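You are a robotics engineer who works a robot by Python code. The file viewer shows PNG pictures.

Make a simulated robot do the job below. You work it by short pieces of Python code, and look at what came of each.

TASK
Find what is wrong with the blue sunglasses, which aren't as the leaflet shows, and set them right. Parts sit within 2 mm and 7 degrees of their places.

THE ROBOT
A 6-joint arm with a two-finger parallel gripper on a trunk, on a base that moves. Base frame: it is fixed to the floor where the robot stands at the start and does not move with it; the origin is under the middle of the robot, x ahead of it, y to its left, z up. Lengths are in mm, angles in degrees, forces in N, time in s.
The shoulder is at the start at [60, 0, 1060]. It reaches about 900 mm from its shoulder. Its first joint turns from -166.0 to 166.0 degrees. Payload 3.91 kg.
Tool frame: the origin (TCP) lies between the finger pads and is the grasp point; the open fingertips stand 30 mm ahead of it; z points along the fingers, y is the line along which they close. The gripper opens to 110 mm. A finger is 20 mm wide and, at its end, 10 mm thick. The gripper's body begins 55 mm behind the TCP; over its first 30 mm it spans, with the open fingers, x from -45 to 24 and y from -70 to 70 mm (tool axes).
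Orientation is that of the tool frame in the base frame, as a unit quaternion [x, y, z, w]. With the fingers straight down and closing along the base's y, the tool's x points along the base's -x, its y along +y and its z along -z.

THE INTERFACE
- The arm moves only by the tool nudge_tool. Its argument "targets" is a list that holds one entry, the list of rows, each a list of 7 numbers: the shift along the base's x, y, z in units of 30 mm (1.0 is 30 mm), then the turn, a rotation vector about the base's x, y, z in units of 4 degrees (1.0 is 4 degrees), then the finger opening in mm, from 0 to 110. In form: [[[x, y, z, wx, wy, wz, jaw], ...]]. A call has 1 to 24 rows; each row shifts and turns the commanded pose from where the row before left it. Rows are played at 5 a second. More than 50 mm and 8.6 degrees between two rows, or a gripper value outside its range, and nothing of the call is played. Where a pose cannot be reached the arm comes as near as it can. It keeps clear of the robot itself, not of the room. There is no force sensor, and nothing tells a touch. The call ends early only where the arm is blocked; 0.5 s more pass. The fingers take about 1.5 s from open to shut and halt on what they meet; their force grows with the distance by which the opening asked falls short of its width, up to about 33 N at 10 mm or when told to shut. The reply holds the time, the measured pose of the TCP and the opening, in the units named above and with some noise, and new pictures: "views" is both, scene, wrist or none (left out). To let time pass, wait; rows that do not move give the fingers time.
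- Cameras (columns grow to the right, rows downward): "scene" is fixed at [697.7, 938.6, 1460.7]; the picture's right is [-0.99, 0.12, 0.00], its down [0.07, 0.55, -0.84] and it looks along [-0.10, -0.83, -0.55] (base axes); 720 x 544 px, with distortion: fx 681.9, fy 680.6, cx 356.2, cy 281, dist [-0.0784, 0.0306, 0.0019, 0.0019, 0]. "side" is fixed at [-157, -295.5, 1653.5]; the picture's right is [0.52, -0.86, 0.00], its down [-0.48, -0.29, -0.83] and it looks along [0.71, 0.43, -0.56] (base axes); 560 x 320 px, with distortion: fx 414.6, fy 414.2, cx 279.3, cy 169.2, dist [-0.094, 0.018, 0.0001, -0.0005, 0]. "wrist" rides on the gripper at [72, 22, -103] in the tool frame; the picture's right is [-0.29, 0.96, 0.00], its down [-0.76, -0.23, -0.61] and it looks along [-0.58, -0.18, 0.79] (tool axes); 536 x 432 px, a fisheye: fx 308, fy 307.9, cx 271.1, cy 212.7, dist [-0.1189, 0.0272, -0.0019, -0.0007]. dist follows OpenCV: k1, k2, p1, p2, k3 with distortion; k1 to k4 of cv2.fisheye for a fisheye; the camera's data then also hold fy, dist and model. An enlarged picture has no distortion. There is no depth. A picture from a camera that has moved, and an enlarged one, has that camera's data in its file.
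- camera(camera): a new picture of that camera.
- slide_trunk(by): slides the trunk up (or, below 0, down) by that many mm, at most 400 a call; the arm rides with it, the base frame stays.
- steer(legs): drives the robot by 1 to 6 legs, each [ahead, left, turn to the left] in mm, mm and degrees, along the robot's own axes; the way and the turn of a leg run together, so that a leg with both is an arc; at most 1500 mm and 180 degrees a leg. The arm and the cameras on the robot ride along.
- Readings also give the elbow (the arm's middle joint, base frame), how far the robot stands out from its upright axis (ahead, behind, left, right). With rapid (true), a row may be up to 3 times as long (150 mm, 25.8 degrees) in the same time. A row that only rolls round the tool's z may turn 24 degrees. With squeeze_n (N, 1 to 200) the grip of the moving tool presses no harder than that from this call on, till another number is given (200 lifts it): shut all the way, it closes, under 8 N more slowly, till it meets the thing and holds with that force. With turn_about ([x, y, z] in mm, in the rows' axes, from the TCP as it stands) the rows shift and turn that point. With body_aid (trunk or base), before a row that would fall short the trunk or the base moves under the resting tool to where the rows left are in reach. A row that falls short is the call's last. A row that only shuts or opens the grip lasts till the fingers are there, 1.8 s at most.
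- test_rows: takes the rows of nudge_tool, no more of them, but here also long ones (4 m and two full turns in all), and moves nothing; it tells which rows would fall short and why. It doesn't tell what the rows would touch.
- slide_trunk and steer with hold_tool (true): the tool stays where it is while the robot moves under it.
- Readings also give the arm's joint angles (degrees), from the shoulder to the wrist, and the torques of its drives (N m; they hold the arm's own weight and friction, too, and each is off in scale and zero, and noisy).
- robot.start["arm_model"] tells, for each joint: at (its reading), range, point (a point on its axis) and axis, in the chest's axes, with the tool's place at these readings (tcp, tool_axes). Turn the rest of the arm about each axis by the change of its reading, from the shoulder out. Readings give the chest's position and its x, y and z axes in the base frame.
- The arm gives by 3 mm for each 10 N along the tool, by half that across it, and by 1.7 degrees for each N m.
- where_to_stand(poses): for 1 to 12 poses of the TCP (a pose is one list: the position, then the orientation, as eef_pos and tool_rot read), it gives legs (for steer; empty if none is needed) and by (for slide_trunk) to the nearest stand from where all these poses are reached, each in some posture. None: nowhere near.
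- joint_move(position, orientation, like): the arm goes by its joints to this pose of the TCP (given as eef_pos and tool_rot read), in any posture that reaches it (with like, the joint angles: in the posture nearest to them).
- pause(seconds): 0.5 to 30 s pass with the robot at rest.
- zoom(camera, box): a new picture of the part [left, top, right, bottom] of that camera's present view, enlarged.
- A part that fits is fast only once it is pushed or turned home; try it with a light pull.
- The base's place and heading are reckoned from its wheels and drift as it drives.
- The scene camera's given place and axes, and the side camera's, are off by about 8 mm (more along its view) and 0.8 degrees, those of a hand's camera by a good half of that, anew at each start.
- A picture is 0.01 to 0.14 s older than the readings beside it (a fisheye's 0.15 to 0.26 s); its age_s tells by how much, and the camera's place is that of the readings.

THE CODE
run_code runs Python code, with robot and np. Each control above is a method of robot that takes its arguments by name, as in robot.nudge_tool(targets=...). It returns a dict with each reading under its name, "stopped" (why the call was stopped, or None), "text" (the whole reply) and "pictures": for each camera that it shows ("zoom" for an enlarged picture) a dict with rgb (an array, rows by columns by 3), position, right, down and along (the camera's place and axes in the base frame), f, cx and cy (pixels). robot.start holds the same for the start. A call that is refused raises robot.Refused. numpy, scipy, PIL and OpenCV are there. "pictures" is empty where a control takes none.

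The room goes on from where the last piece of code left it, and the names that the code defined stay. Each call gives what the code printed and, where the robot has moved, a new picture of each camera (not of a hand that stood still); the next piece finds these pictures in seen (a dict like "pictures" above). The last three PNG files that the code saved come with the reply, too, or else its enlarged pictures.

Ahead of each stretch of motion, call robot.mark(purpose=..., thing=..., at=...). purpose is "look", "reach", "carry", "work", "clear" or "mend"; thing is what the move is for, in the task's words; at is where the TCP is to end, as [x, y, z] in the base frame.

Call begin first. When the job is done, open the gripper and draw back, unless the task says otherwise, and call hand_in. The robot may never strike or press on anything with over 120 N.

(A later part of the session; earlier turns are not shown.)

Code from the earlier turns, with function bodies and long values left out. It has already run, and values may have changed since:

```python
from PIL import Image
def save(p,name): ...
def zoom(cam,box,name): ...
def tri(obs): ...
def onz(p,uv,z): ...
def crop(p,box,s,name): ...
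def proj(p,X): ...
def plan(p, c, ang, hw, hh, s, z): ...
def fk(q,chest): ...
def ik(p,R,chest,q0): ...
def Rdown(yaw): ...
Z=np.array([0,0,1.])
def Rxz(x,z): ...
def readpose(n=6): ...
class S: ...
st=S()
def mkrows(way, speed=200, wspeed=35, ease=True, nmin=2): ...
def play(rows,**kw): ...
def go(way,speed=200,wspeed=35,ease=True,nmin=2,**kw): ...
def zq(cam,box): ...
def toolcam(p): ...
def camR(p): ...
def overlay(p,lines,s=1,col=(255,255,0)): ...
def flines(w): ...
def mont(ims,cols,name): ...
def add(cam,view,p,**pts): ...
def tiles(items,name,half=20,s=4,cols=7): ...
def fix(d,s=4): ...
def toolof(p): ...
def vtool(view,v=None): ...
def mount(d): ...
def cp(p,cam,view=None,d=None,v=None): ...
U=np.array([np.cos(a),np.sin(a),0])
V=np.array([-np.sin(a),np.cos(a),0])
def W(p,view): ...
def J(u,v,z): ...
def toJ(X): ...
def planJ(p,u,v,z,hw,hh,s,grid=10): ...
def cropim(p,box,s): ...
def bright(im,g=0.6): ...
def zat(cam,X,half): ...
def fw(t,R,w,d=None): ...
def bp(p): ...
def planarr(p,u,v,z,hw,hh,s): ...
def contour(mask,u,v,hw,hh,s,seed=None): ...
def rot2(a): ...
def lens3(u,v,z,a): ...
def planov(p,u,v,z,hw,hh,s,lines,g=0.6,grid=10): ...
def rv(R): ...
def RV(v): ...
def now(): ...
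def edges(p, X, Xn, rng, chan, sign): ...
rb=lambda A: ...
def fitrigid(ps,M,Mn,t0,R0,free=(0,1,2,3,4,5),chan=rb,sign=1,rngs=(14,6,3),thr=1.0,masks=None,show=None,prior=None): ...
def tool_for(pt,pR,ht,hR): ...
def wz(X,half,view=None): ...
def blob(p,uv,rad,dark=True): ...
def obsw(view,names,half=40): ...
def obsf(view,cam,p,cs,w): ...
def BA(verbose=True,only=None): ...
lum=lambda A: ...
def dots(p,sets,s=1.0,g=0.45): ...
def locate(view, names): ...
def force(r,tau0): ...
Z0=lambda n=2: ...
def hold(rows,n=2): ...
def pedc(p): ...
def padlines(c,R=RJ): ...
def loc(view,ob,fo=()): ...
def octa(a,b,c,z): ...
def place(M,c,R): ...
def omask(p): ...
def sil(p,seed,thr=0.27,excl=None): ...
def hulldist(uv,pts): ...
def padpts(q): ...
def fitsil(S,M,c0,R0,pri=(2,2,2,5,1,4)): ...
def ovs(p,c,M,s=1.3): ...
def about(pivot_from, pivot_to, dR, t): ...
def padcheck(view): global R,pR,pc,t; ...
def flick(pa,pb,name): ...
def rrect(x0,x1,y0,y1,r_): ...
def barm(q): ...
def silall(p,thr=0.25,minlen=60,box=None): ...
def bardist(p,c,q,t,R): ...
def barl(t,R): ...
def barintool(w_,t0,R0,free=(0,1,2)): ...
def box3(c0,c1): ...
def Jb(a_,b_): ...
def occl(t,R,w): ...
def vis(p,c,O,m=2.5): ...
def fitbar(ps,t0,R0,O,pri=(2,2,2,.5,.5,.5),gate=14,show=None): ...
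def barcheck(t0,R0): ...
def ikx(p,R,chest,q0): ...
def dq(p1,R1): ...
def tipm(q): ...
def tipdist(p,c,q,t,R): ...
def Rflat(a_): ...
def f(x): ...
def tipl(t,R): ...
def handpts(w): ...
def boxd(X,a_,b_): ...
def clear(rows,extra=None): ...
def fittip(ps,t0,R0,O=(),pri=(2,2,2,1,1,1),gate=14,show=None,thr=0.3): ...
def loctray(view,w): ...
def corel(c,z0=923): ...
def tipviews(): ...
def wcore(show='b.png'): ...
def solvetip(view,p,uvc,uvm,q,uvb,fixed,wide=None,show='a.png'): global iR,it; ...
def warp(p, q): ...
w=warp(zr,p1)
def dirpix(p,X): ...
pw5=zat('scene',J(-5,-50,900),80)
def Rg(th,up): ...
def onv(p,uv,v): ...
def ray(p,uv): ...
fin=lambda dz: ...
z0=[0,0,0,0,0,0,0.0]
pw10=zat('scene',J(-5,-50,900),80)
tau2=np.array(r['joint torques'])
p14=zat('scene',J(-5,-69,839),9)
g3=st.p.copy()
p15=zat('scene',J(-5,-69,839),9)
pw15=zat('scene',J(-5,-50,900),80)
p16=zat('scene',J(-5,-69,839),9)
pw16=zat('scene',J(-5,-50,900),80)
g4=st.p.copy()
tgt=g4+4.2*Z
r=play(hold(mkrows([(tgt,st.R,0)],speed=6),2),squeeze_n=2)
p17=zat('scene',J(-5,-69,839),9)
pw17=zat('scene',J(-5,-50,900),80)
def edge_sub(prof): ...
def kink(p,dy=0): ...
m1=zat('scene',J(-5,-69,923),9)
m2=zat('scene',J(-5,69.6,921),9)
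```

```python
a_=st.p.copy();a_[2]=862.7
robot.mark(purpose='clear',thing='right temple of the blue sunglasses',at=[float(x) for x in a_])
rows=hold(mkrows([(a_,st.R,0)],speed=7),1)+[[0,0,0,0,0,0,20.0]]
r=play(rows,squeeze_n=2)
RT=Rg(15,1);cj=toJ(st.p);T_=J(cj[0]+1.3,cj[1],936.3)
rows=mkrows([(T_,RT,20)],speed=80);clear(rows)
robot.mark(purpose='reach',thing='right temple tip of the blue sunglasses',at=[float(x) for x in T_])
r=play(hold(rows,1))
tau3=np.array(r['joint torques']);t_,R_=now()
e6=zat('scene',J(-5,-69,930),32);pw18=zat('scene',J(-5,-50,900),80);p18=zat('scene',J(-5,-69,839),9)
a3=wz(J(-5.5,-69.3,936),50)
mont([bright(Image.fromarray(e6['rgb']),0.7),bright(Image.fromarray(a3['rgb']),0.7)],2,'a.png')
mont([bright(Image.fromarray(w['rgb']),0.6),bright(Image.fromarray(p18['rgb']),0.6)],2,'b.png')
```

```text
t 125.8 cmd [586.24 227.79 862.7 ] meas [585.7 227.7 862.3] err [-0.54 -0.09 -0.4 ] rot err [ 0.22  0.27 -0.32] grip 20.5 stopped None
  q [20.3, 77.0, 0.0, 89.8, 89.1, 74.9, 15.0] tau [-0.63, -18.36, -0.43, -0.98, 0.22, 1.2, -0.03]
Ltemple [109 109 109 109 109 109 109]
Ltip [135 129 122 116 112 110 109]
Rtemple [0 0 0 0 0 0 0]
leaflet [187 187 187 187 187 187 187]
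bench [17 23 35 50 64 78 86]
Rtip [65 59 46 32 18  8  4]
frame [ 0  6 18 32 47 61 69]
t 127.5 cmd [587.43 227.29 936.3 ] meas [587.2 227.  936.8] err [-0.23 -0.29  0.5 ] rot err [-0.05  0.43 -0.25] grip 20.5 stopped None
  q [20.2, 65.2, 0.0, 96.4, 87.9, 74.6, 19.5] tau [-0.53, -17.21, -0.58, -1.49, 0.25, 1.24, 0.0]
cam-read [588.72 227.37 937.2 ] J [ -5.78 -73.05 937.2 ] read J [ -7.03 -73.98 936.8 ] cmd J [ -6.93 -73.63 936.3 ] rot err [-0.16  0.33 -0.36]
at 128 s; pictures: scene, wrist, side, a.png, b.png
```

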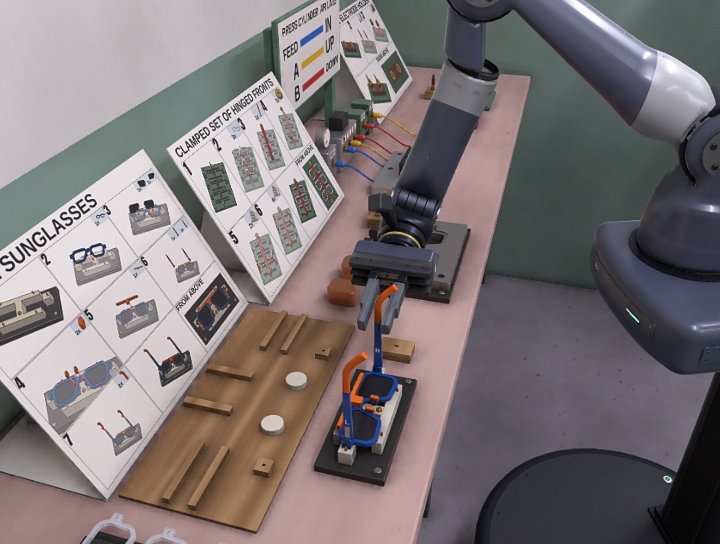

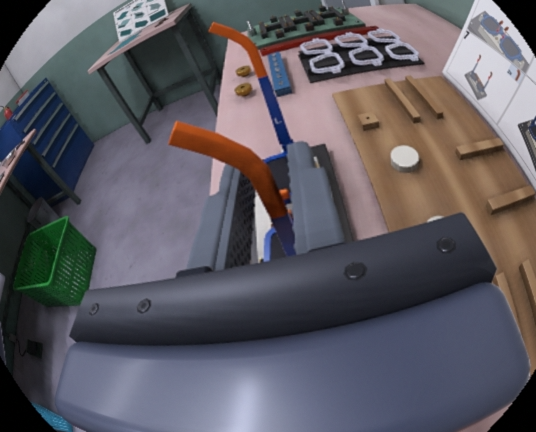

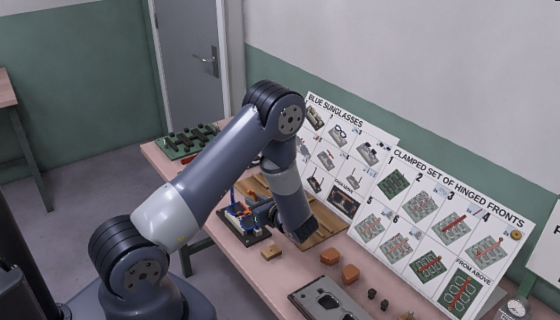

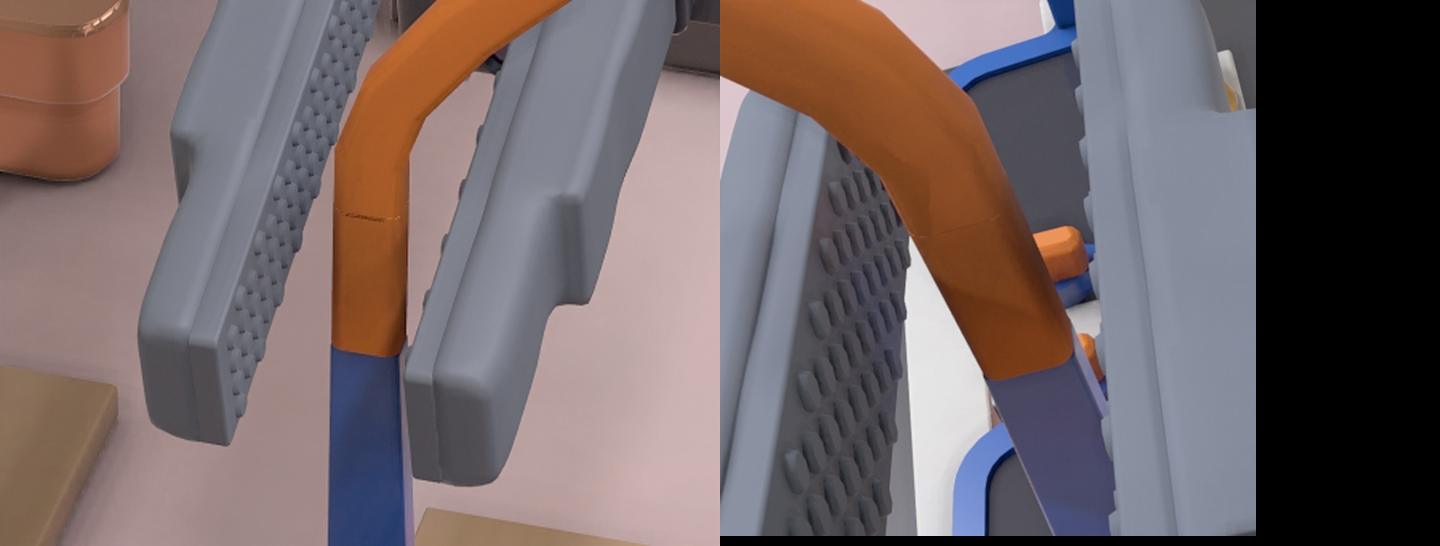

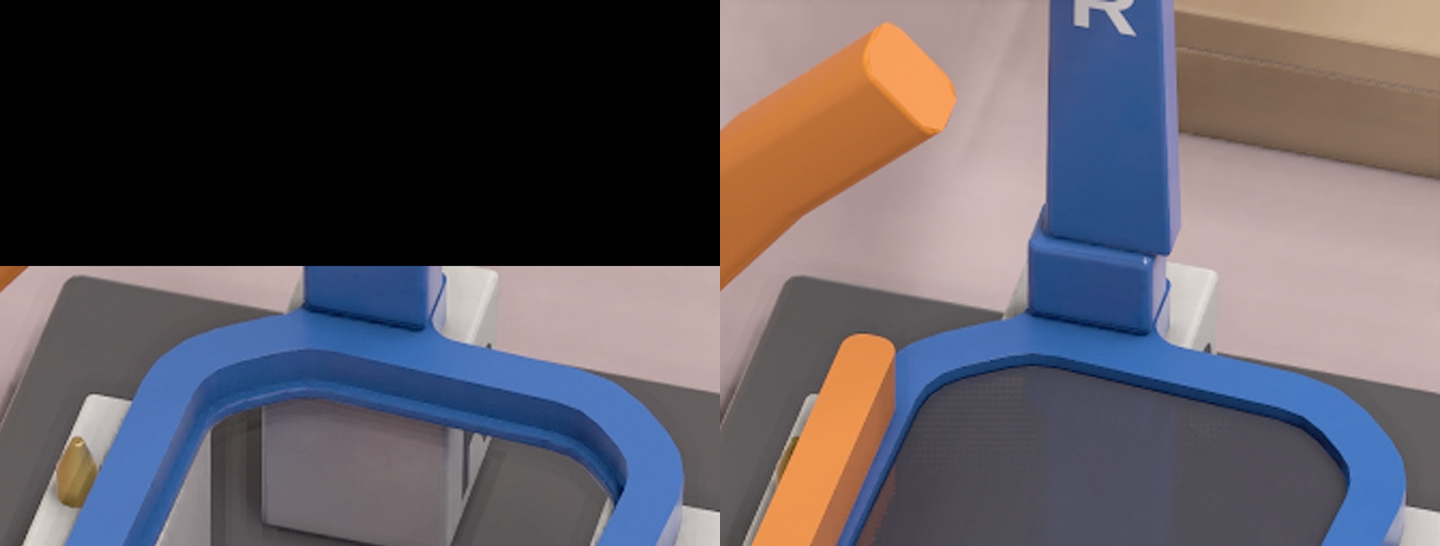

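```python
c6=cp(e6,'scene')
for v in (-47,-48,-49):
    A=onv(c6,(230,445),v);B=onv(c6,(411,480),v);print(v,A,B,(A+B)/2)
for y in (180,260,330):
    o=e6['rgb'][y].astype(float);o=o[:,0]-o[:,2];xs=np.where(o[300:430]>50)[0]+300
    print(y,xs.min(),xs.max(),onv(c6,(xs.min()-.5,y),-67.3),onv(c6,(xs.max()+.5,y),-71.3))
ct=cp(a3,'wrist','tool');nV=R_.T@V
for off in (2,3.5):
    out=[]
    for uv in [(190,237),(265,377),(298,212),(353,345)]:
        d=ray(ct,uv);t=(off-ct['position']@nV)/(d@nV);out.append(ct['position']+t*d)
    print(off);print(np.array(out).round(1).T)
print((np.array([U,V,Z])@R_).round(3))
```

```text
-47 [  5.08 -47.   919.37] [-16.59 -47.   918.83] [ -5.755 -47.    919.1  ]
-48 [  5.36 -48.   918.58] [-16.35 -48.   918.04] [ -5.495 -48.    918.31 ]
-49 [  5.63 -49.   917.79] [-16.11 -49.   917.25] [ -5.24 -49.   917.52]
180 334 408 [ -1.66 -67.3  944.49] [ -9.64 -71.3  943.31]
260 334 406 [ -1.79 -67.3  933.05] [ -9.59 -71.3  931.81]
330 332 398 [ -1.65 -67.3  922.86] [ -8.78 -71.3  921.46]
2
[[  7.4 -11.3   7.1  -9.9]
 [ -3.9  -3.6   4.7   4.6]
 [  0.    5.1   0.2   4.8]]
3.5
[[  6.3 -12.8   6.  -11.3]
 [ -4.3  -4.1   4.4   4.3]
 [  1.9   7.1   2.    6.7]]
[[ 0.007  1.     0.004]
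 [ 0.263 -0.005  0.965]
 [ 0.965 -0.005 -0.263]]
at 128 s; pictures: none, as the robot has not moved
```

```python
r=play([[0,0,0.8/30,0,0,0,14.0],z0,z0,z0],squeeze_n=2)
print(force(r,tau3))
pw19=zat('scene',J(-5,-50,900),80);m3=zat('scene',J(-5,-69,923),9);p19=zat('scene',J(-5,-69,839),9)
flick(pw18,pw19,'a.png')
print(r['grip_width'])
```

```text
t 129.1 cmd [587.43 227.29 937.1 ] meas [587.9 226.8 938.1] err [ 0.47 -0.49  1.  ] rot err [-0.17  0.13 -0.5 ] grip 8.5 stopped None
  q [20.3, 65.0, 0.0, 96.5, 87.9, 74.6, 19.1] tau [-0.52, -17.86, -0.49, -1.33, 0.28, 1.28, 0.01]
[ 0.5  0.4 -1.5]
8.5
at 129 s; pictures: scene, wrist, side, a.png
```

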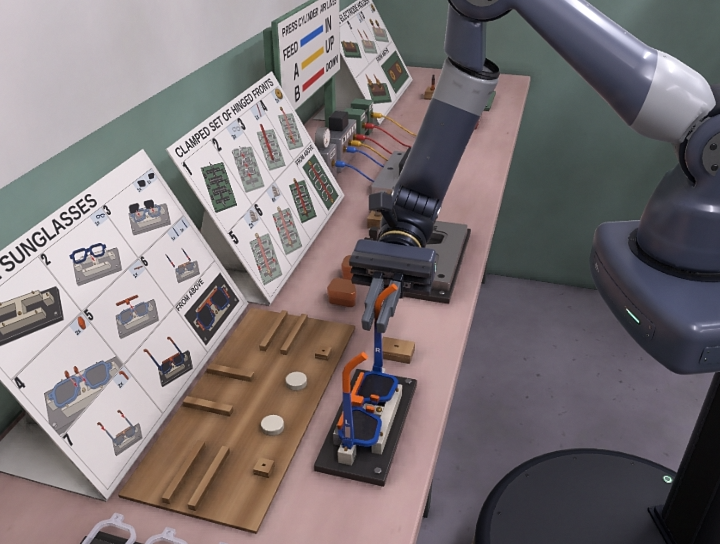

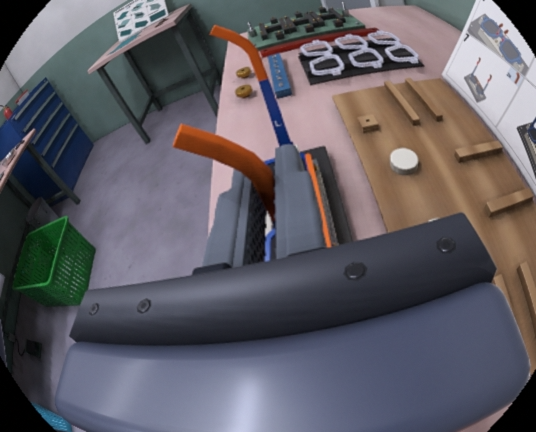

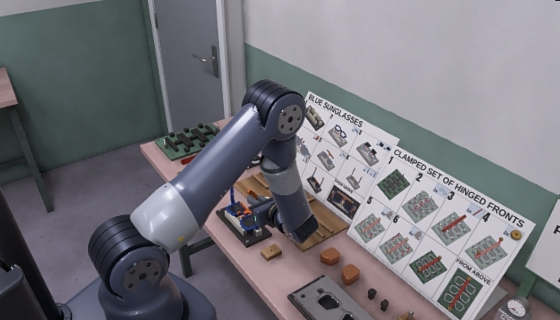

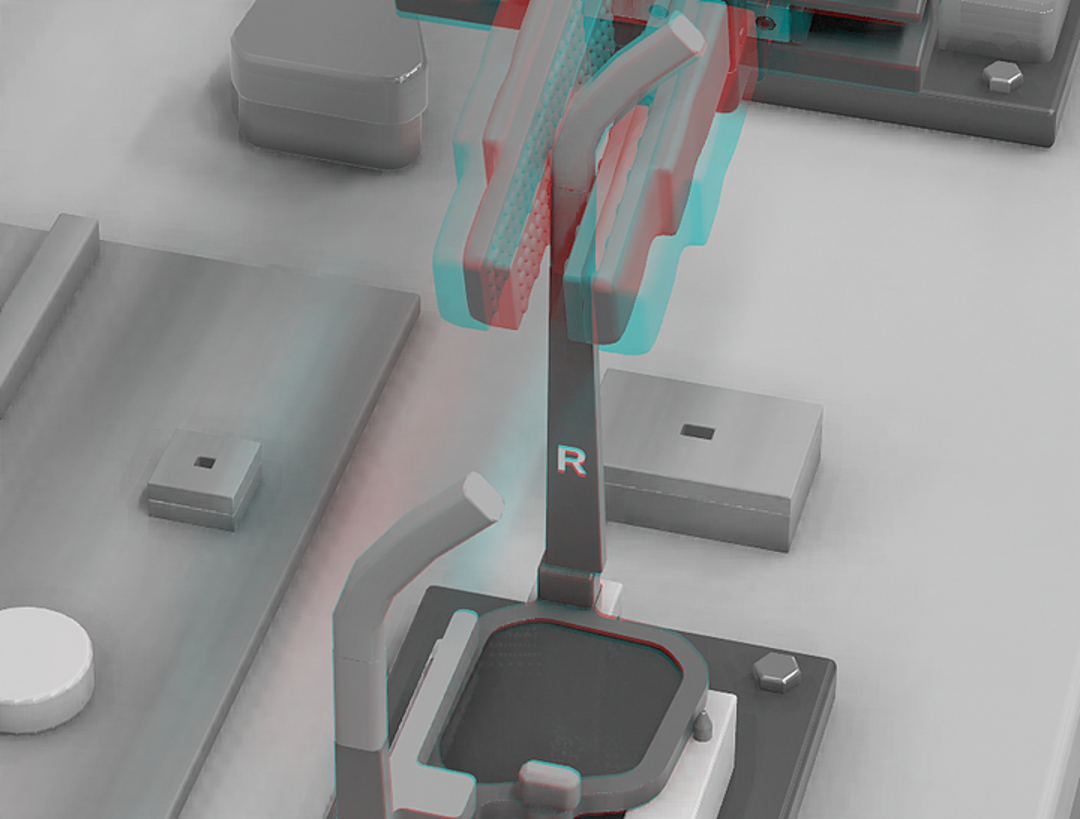

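```python
g5=st.p.copy();tgt=g5+2.0*Z
robot.mark(purpose='work',thing='right temple tip of the blue sunglasses',at=[float(x) for x in tgt])
r=play(hold(mkrows([(tgt,st.R,0)],speed=5),1),squeeze_n=2)
print(force(r,tau3))
pw20=zat('scene',J(-5,-50,900),80);m4=zat('scene',J(-5,-69,923),9);p20=zat('scene',J(-5,-69,839),9)
flick(pw19,pw20,'a.png')
mont([bright(Image.fromarray(x['rgb']),0.6) for x in (m3,m4,p19,p20)],2,'b.png')
```

```text
t 130.3 cmd [587.43 227.29 939.1 ] meas [588.1 227.6 939.1] err [0.67 0.31 0.  ] rot err [-0.25  0.08 -0.56] grip 8.5 stopped None
  q [20.1, 64.7, 0.0, 96.7, 88.0, 74.6, 19.3] tau [-0.46, -17.87, -0.39, -1.66, 0.27, 1.33, 0.05]
[-0.2  0.1 -1.3]
at 130 s; pictures: scene, wrist, side, a.png, b.png
```

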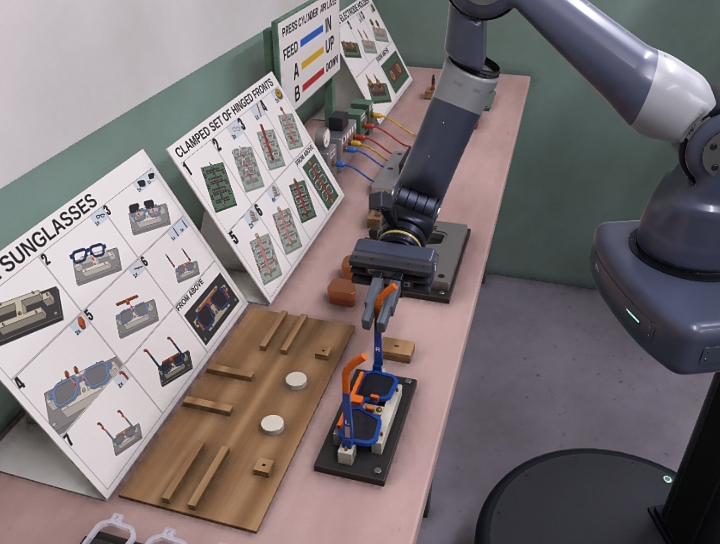

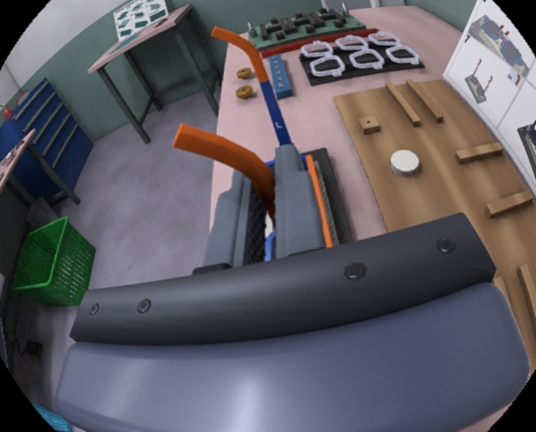

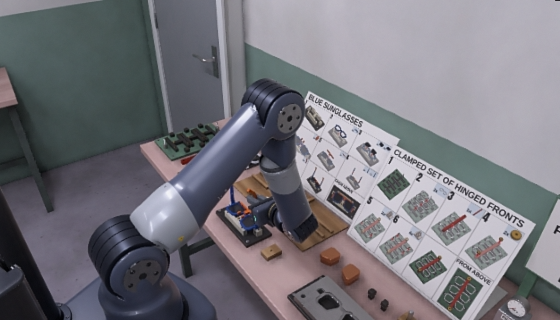

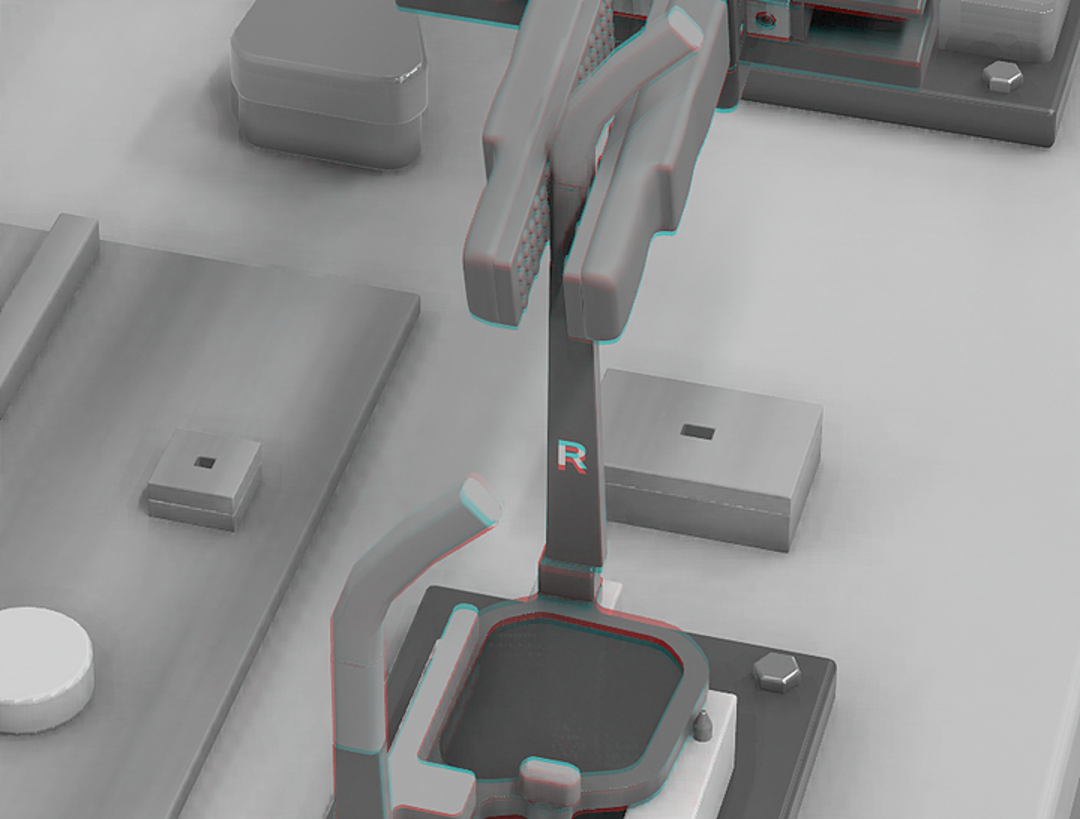

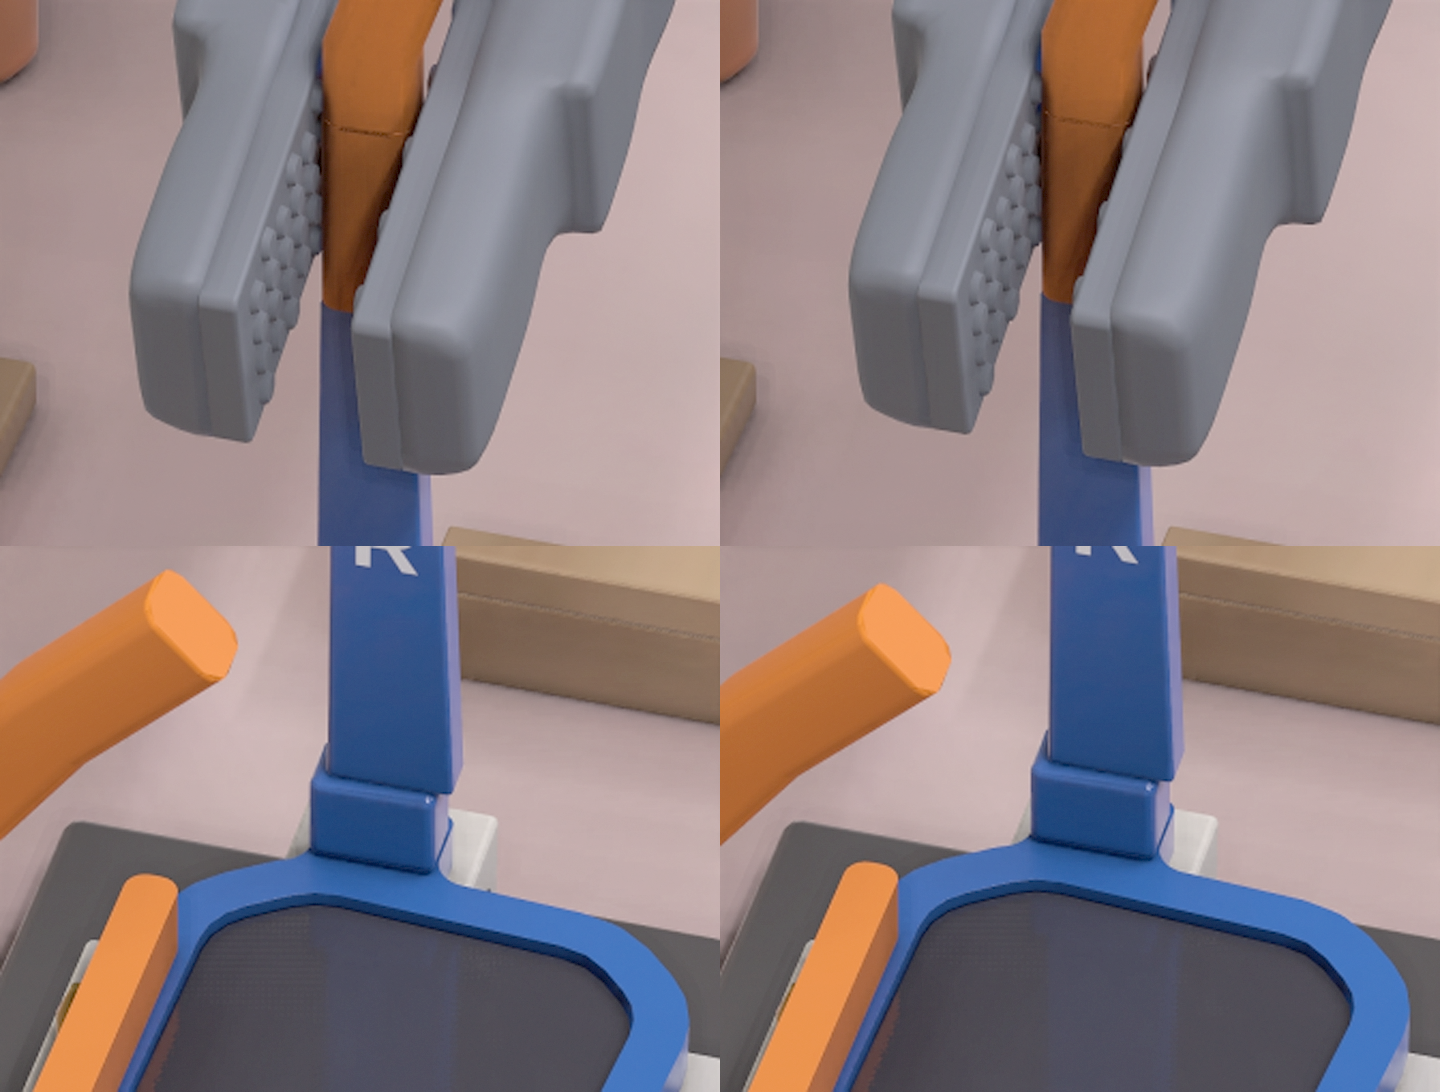

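```python
a_=g5-0.7*Z
zt=st.R[:,2];b_=a_-45*zt;c_=a_-105*zt+35*Z
robot.mark(purpose='clear',thing='blue sunglasses',at=[float(x) for x in c_])
r=play(hold(mkrows([(a_,st.R,0)],speed=7),1)+[[0,0,0,0,0,0,20.0]],squeeze_n=2)
rows=mkrows([(b_,st.R,20),(c_,st.R,70)],speed=110);clear(rows)
r=play(hold(rows,1),squeeze_n=200)
f1=zat('scene',J(-5,0,900),100)
m5=zat('scene',J(-5,-69,923),9);m6=zat('scene',J(-5,69.6,921),9);p21=zat('scene',J(-5,-69,839),9);p22=zat('scene',J(-5,69.6,839),9)
Image.fromarray(f1['rgb']).save('a.png')
mont([bright(Image.fromarray(x['rgb']),0.6) for x in (m5,m6,p21,p22)],2,'b.png')
```

```text
t 131.8 cmd [587.43 227.29 936.4 ] meas [588.4 227.3 937.1] err [0.97 0.01 0.7 ] rot err [-0.17  0.13 -0.5 ] grip 19.4 stopped None
  q [20.3, 65.3, 0.0, 96.1, 87.9, 74.7, 19.2] tau [-0.57, -17.77, -0.43, -1.49, 0.33, 1.17, -0.01]
Ltemple [111 120 136 154 171 187 202 211]
Ltip [111 120 136 154 171 187 200 208]
Rtemple [ 0  0  0 14 31 49 65 75]
leaflet [187 187 187 187 187 187 187 187]
bench [ 89  91  95 102 112 124 138 148]
Rtip [ 4  5  4 14 31 47 60 69]
frame [ 72  74  78  87 100 118 136 149]
t 134.0 cmd [547.67 133.98 998.58] meas [549.5 133.5 999. ] err [ 1.83 -0.48  0.42] rot err [-0.14  0.29 -0.18] grip 69.6 stopped None
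  q [34.7, 55.8, 0.0, 98.1, 73.0, 81.3, 26.0] tau [-0.45, -16.27, -0.42, -2.08, 0.44, 1.11, -0.06]
at 134 s; pictures: scene, wrist, side, a.png, b.png
```

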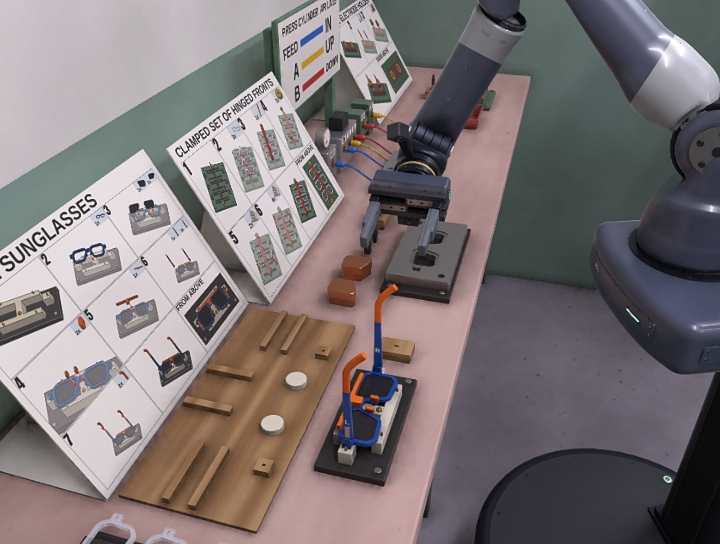

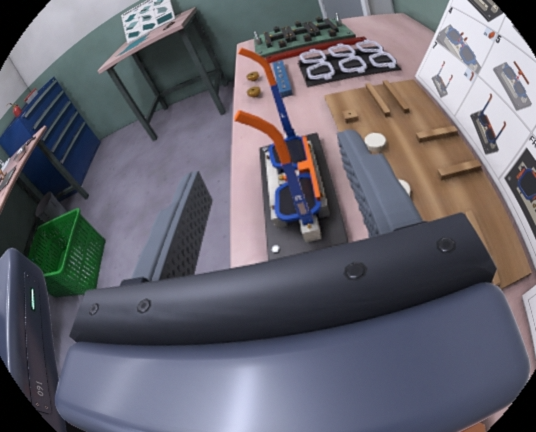

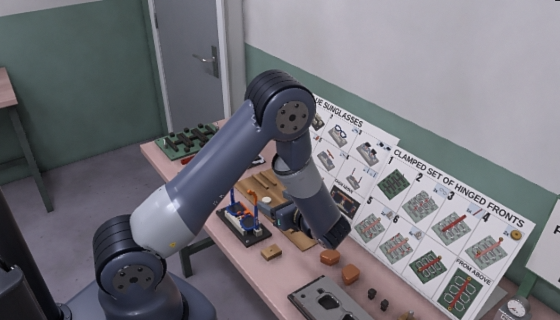

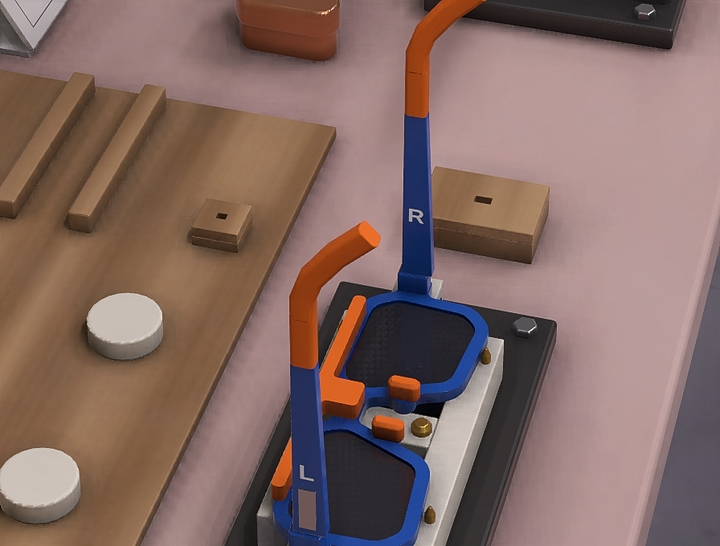

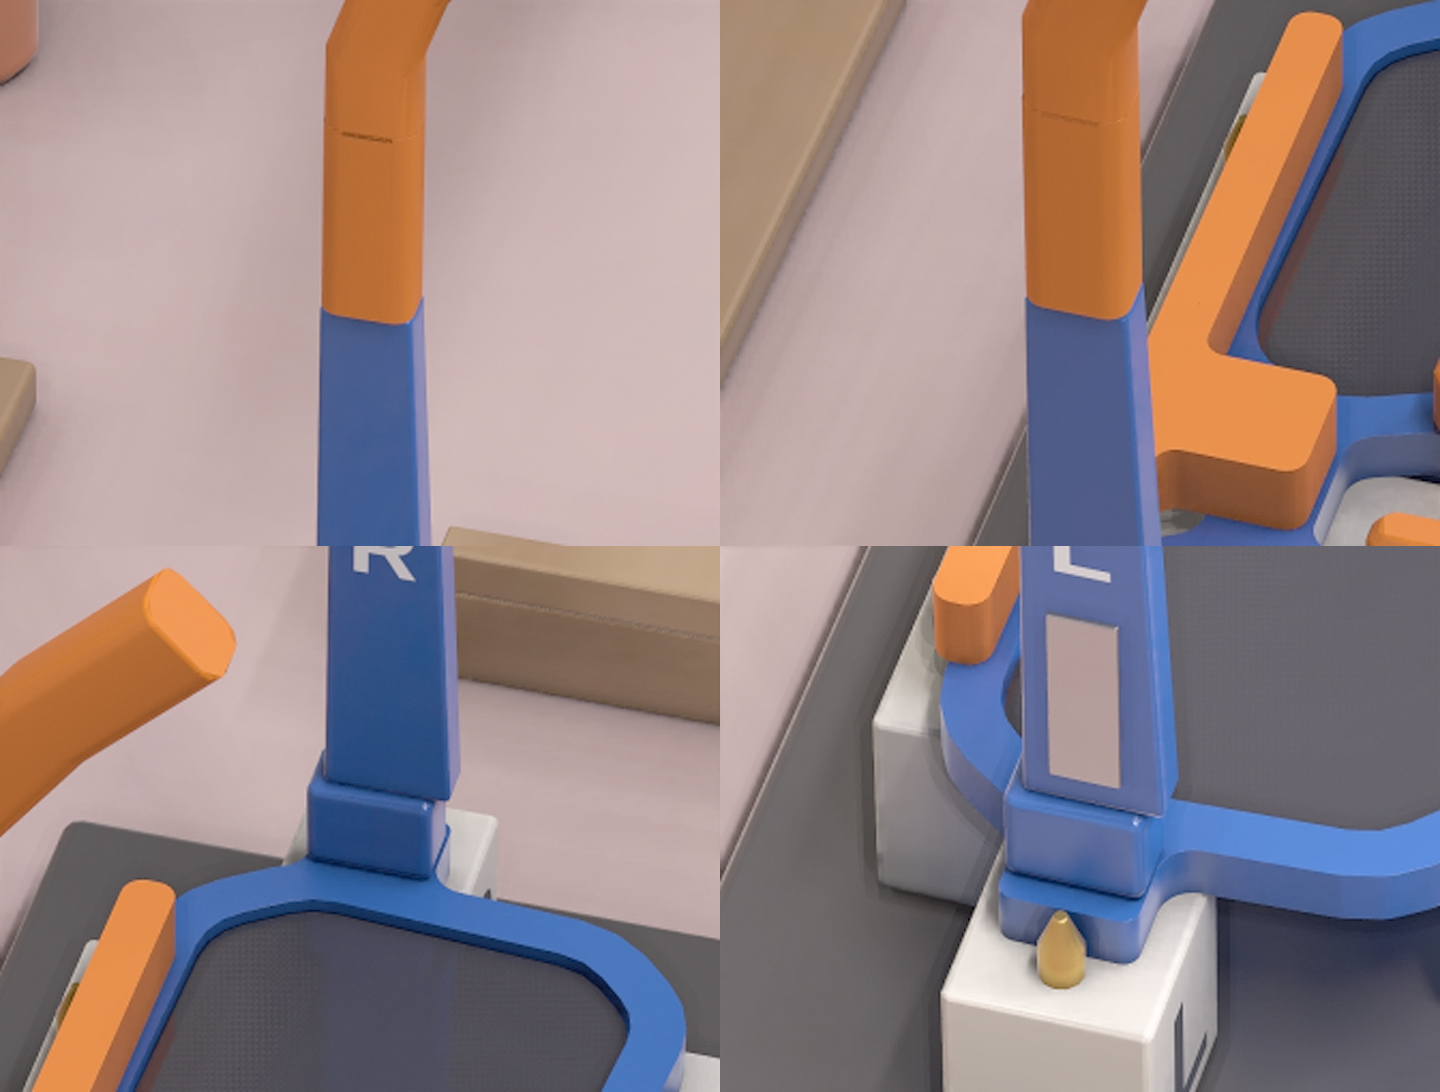

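```python
def kink2(p,x0):
    im=p['rgb'].astype(float);o=im[...,0]-im[...,2];out=[]
    for rng,sg,th in ((range(150,290),1,55),(range(335,420),-1,20)):
        P=[]
        for y in rng:
            xs=np.where(sg*o[y,x0:x0+60]>th)[0]
            if len(xs)<10: continue
            x=xs[0]+x0;P.append((y-310,x-6+edge_sub(sg*o[y,x-6:x+6])))
        P=np.array(P);out.append(np.polyfit(P[:,0],P[:,1],1))
    return np.degrees(out[0][0]-out[1][0]).round(2),(out[0][1]-out[1][1]).round(2)
print('R',kink2(m5,295),'L',kink2(m6,285))
try: print('bar top z',max(toJ(x)[2] for L_ in barl(*[np.zeros(3),np.eye(3)]) for x in L_))
except Exception as ex: print(ex)
f2=zat('scene',J(-5,0,838),48);f3=zat('side',J(-5,0,860),34);f4=wz(J(-5,-10,860),62)
bright(Image.fromarray(f2['rgb']),0.7).resize((1296,983),Image.BICUBIC).save('a.png')
mont([bright(Image.fromarray(f3['rgb']),0.7).resize((952,544),Image.BICUBIC),bright(Image.fromarray(f4['rgb']),0.7)],2,'b.png')
pwF=zat('scene',J(-5,-50,900),80)
s_now=robot.camera(camera='scene')['pictures']['scene']
flick(robot.start['pictures']['scene'],s_now,'c.png')
```

```text
R (np.float64(0.05), np.float64(0.95)) L (np.float64(0.2), np.float64(0.63))
bar top z 0.0
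at 134 s; pictures: a.png, b.png, c.png
```

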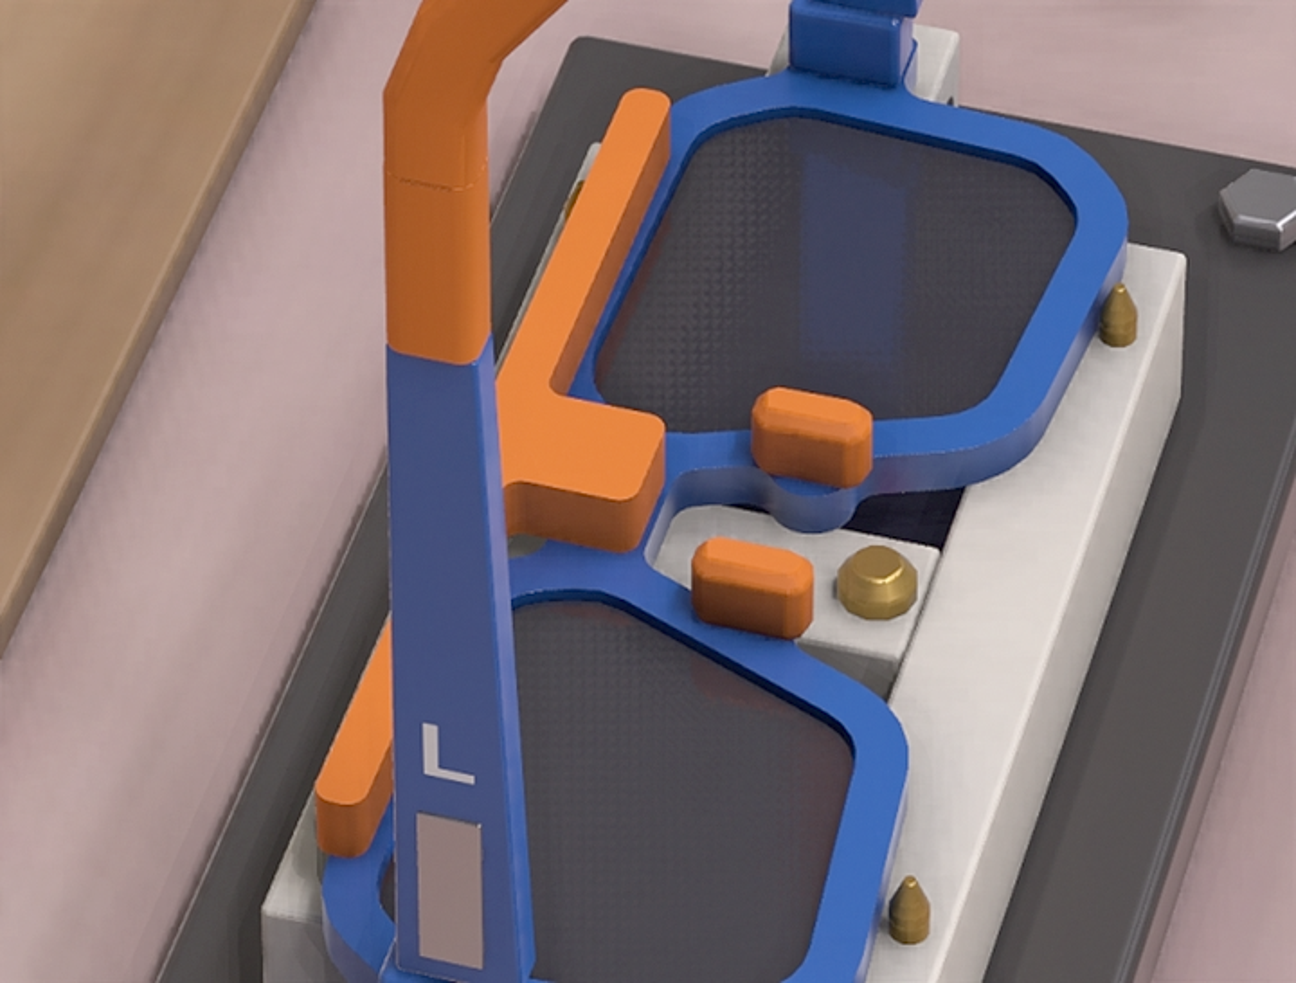

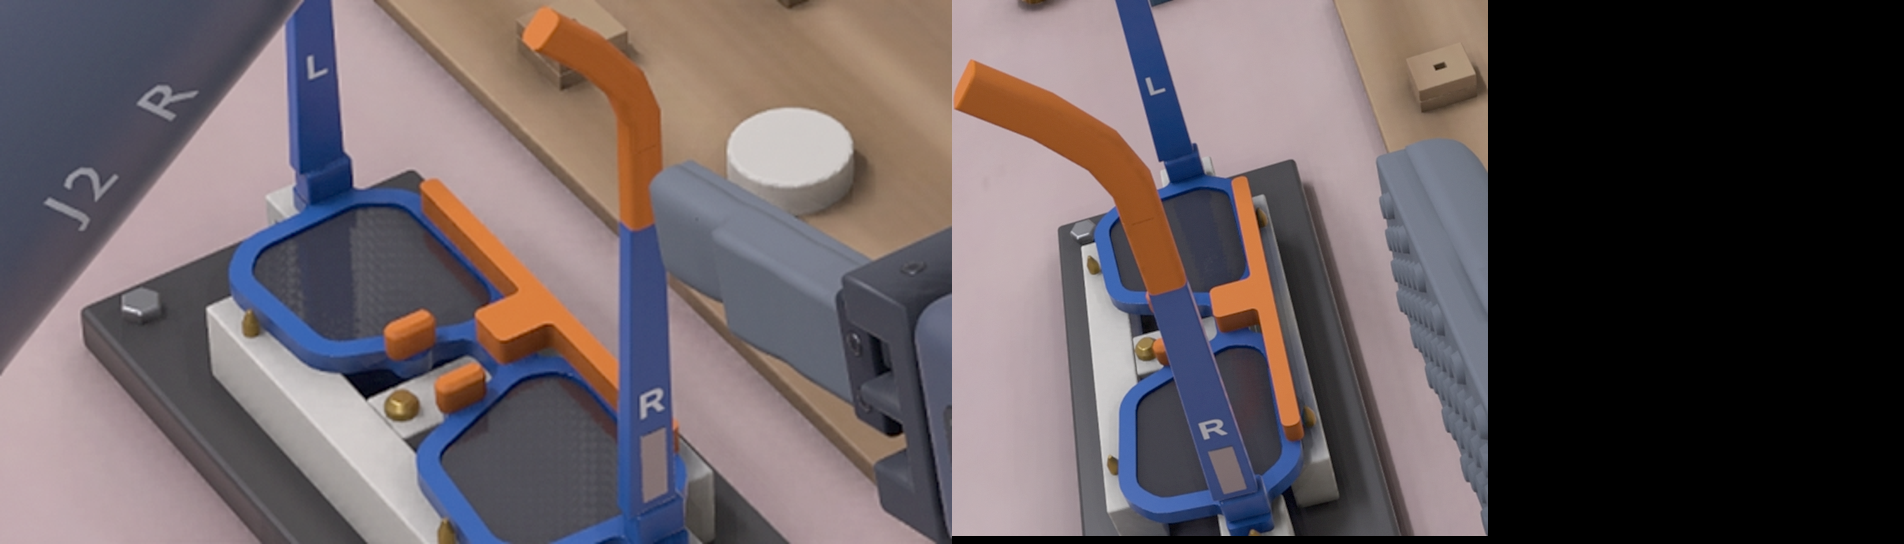

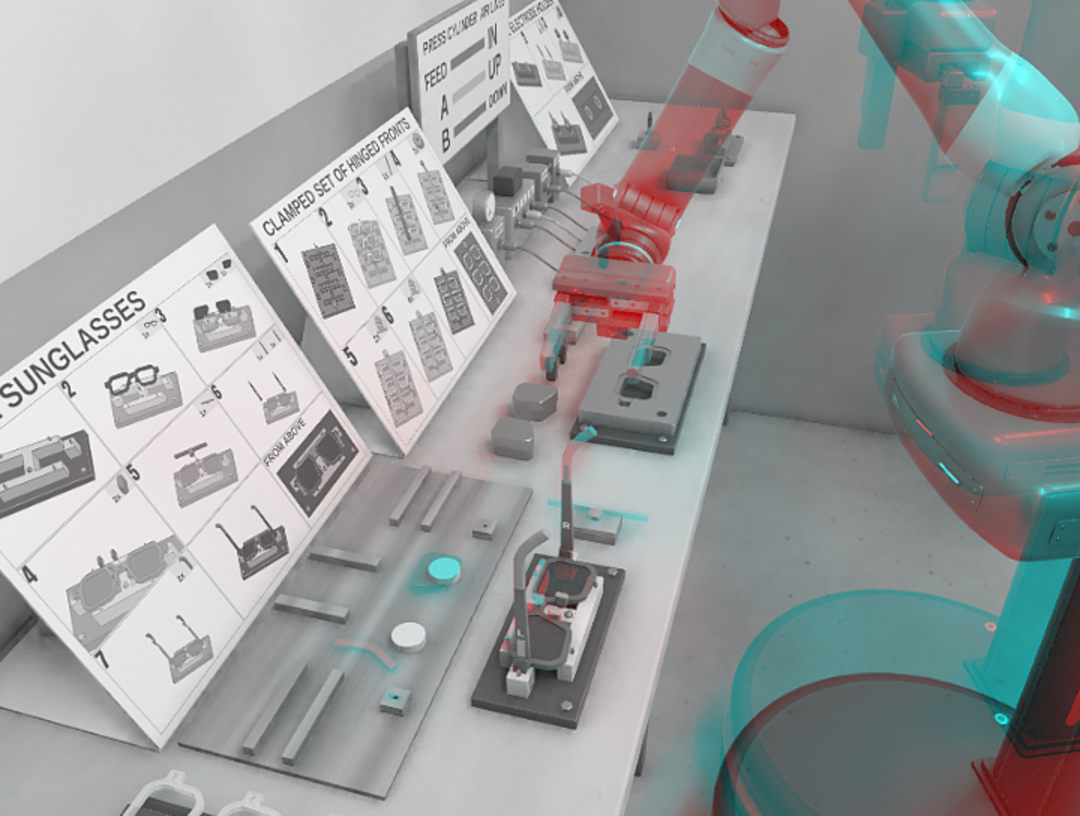

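Request:
hand_in()

```text
Handed in.
```

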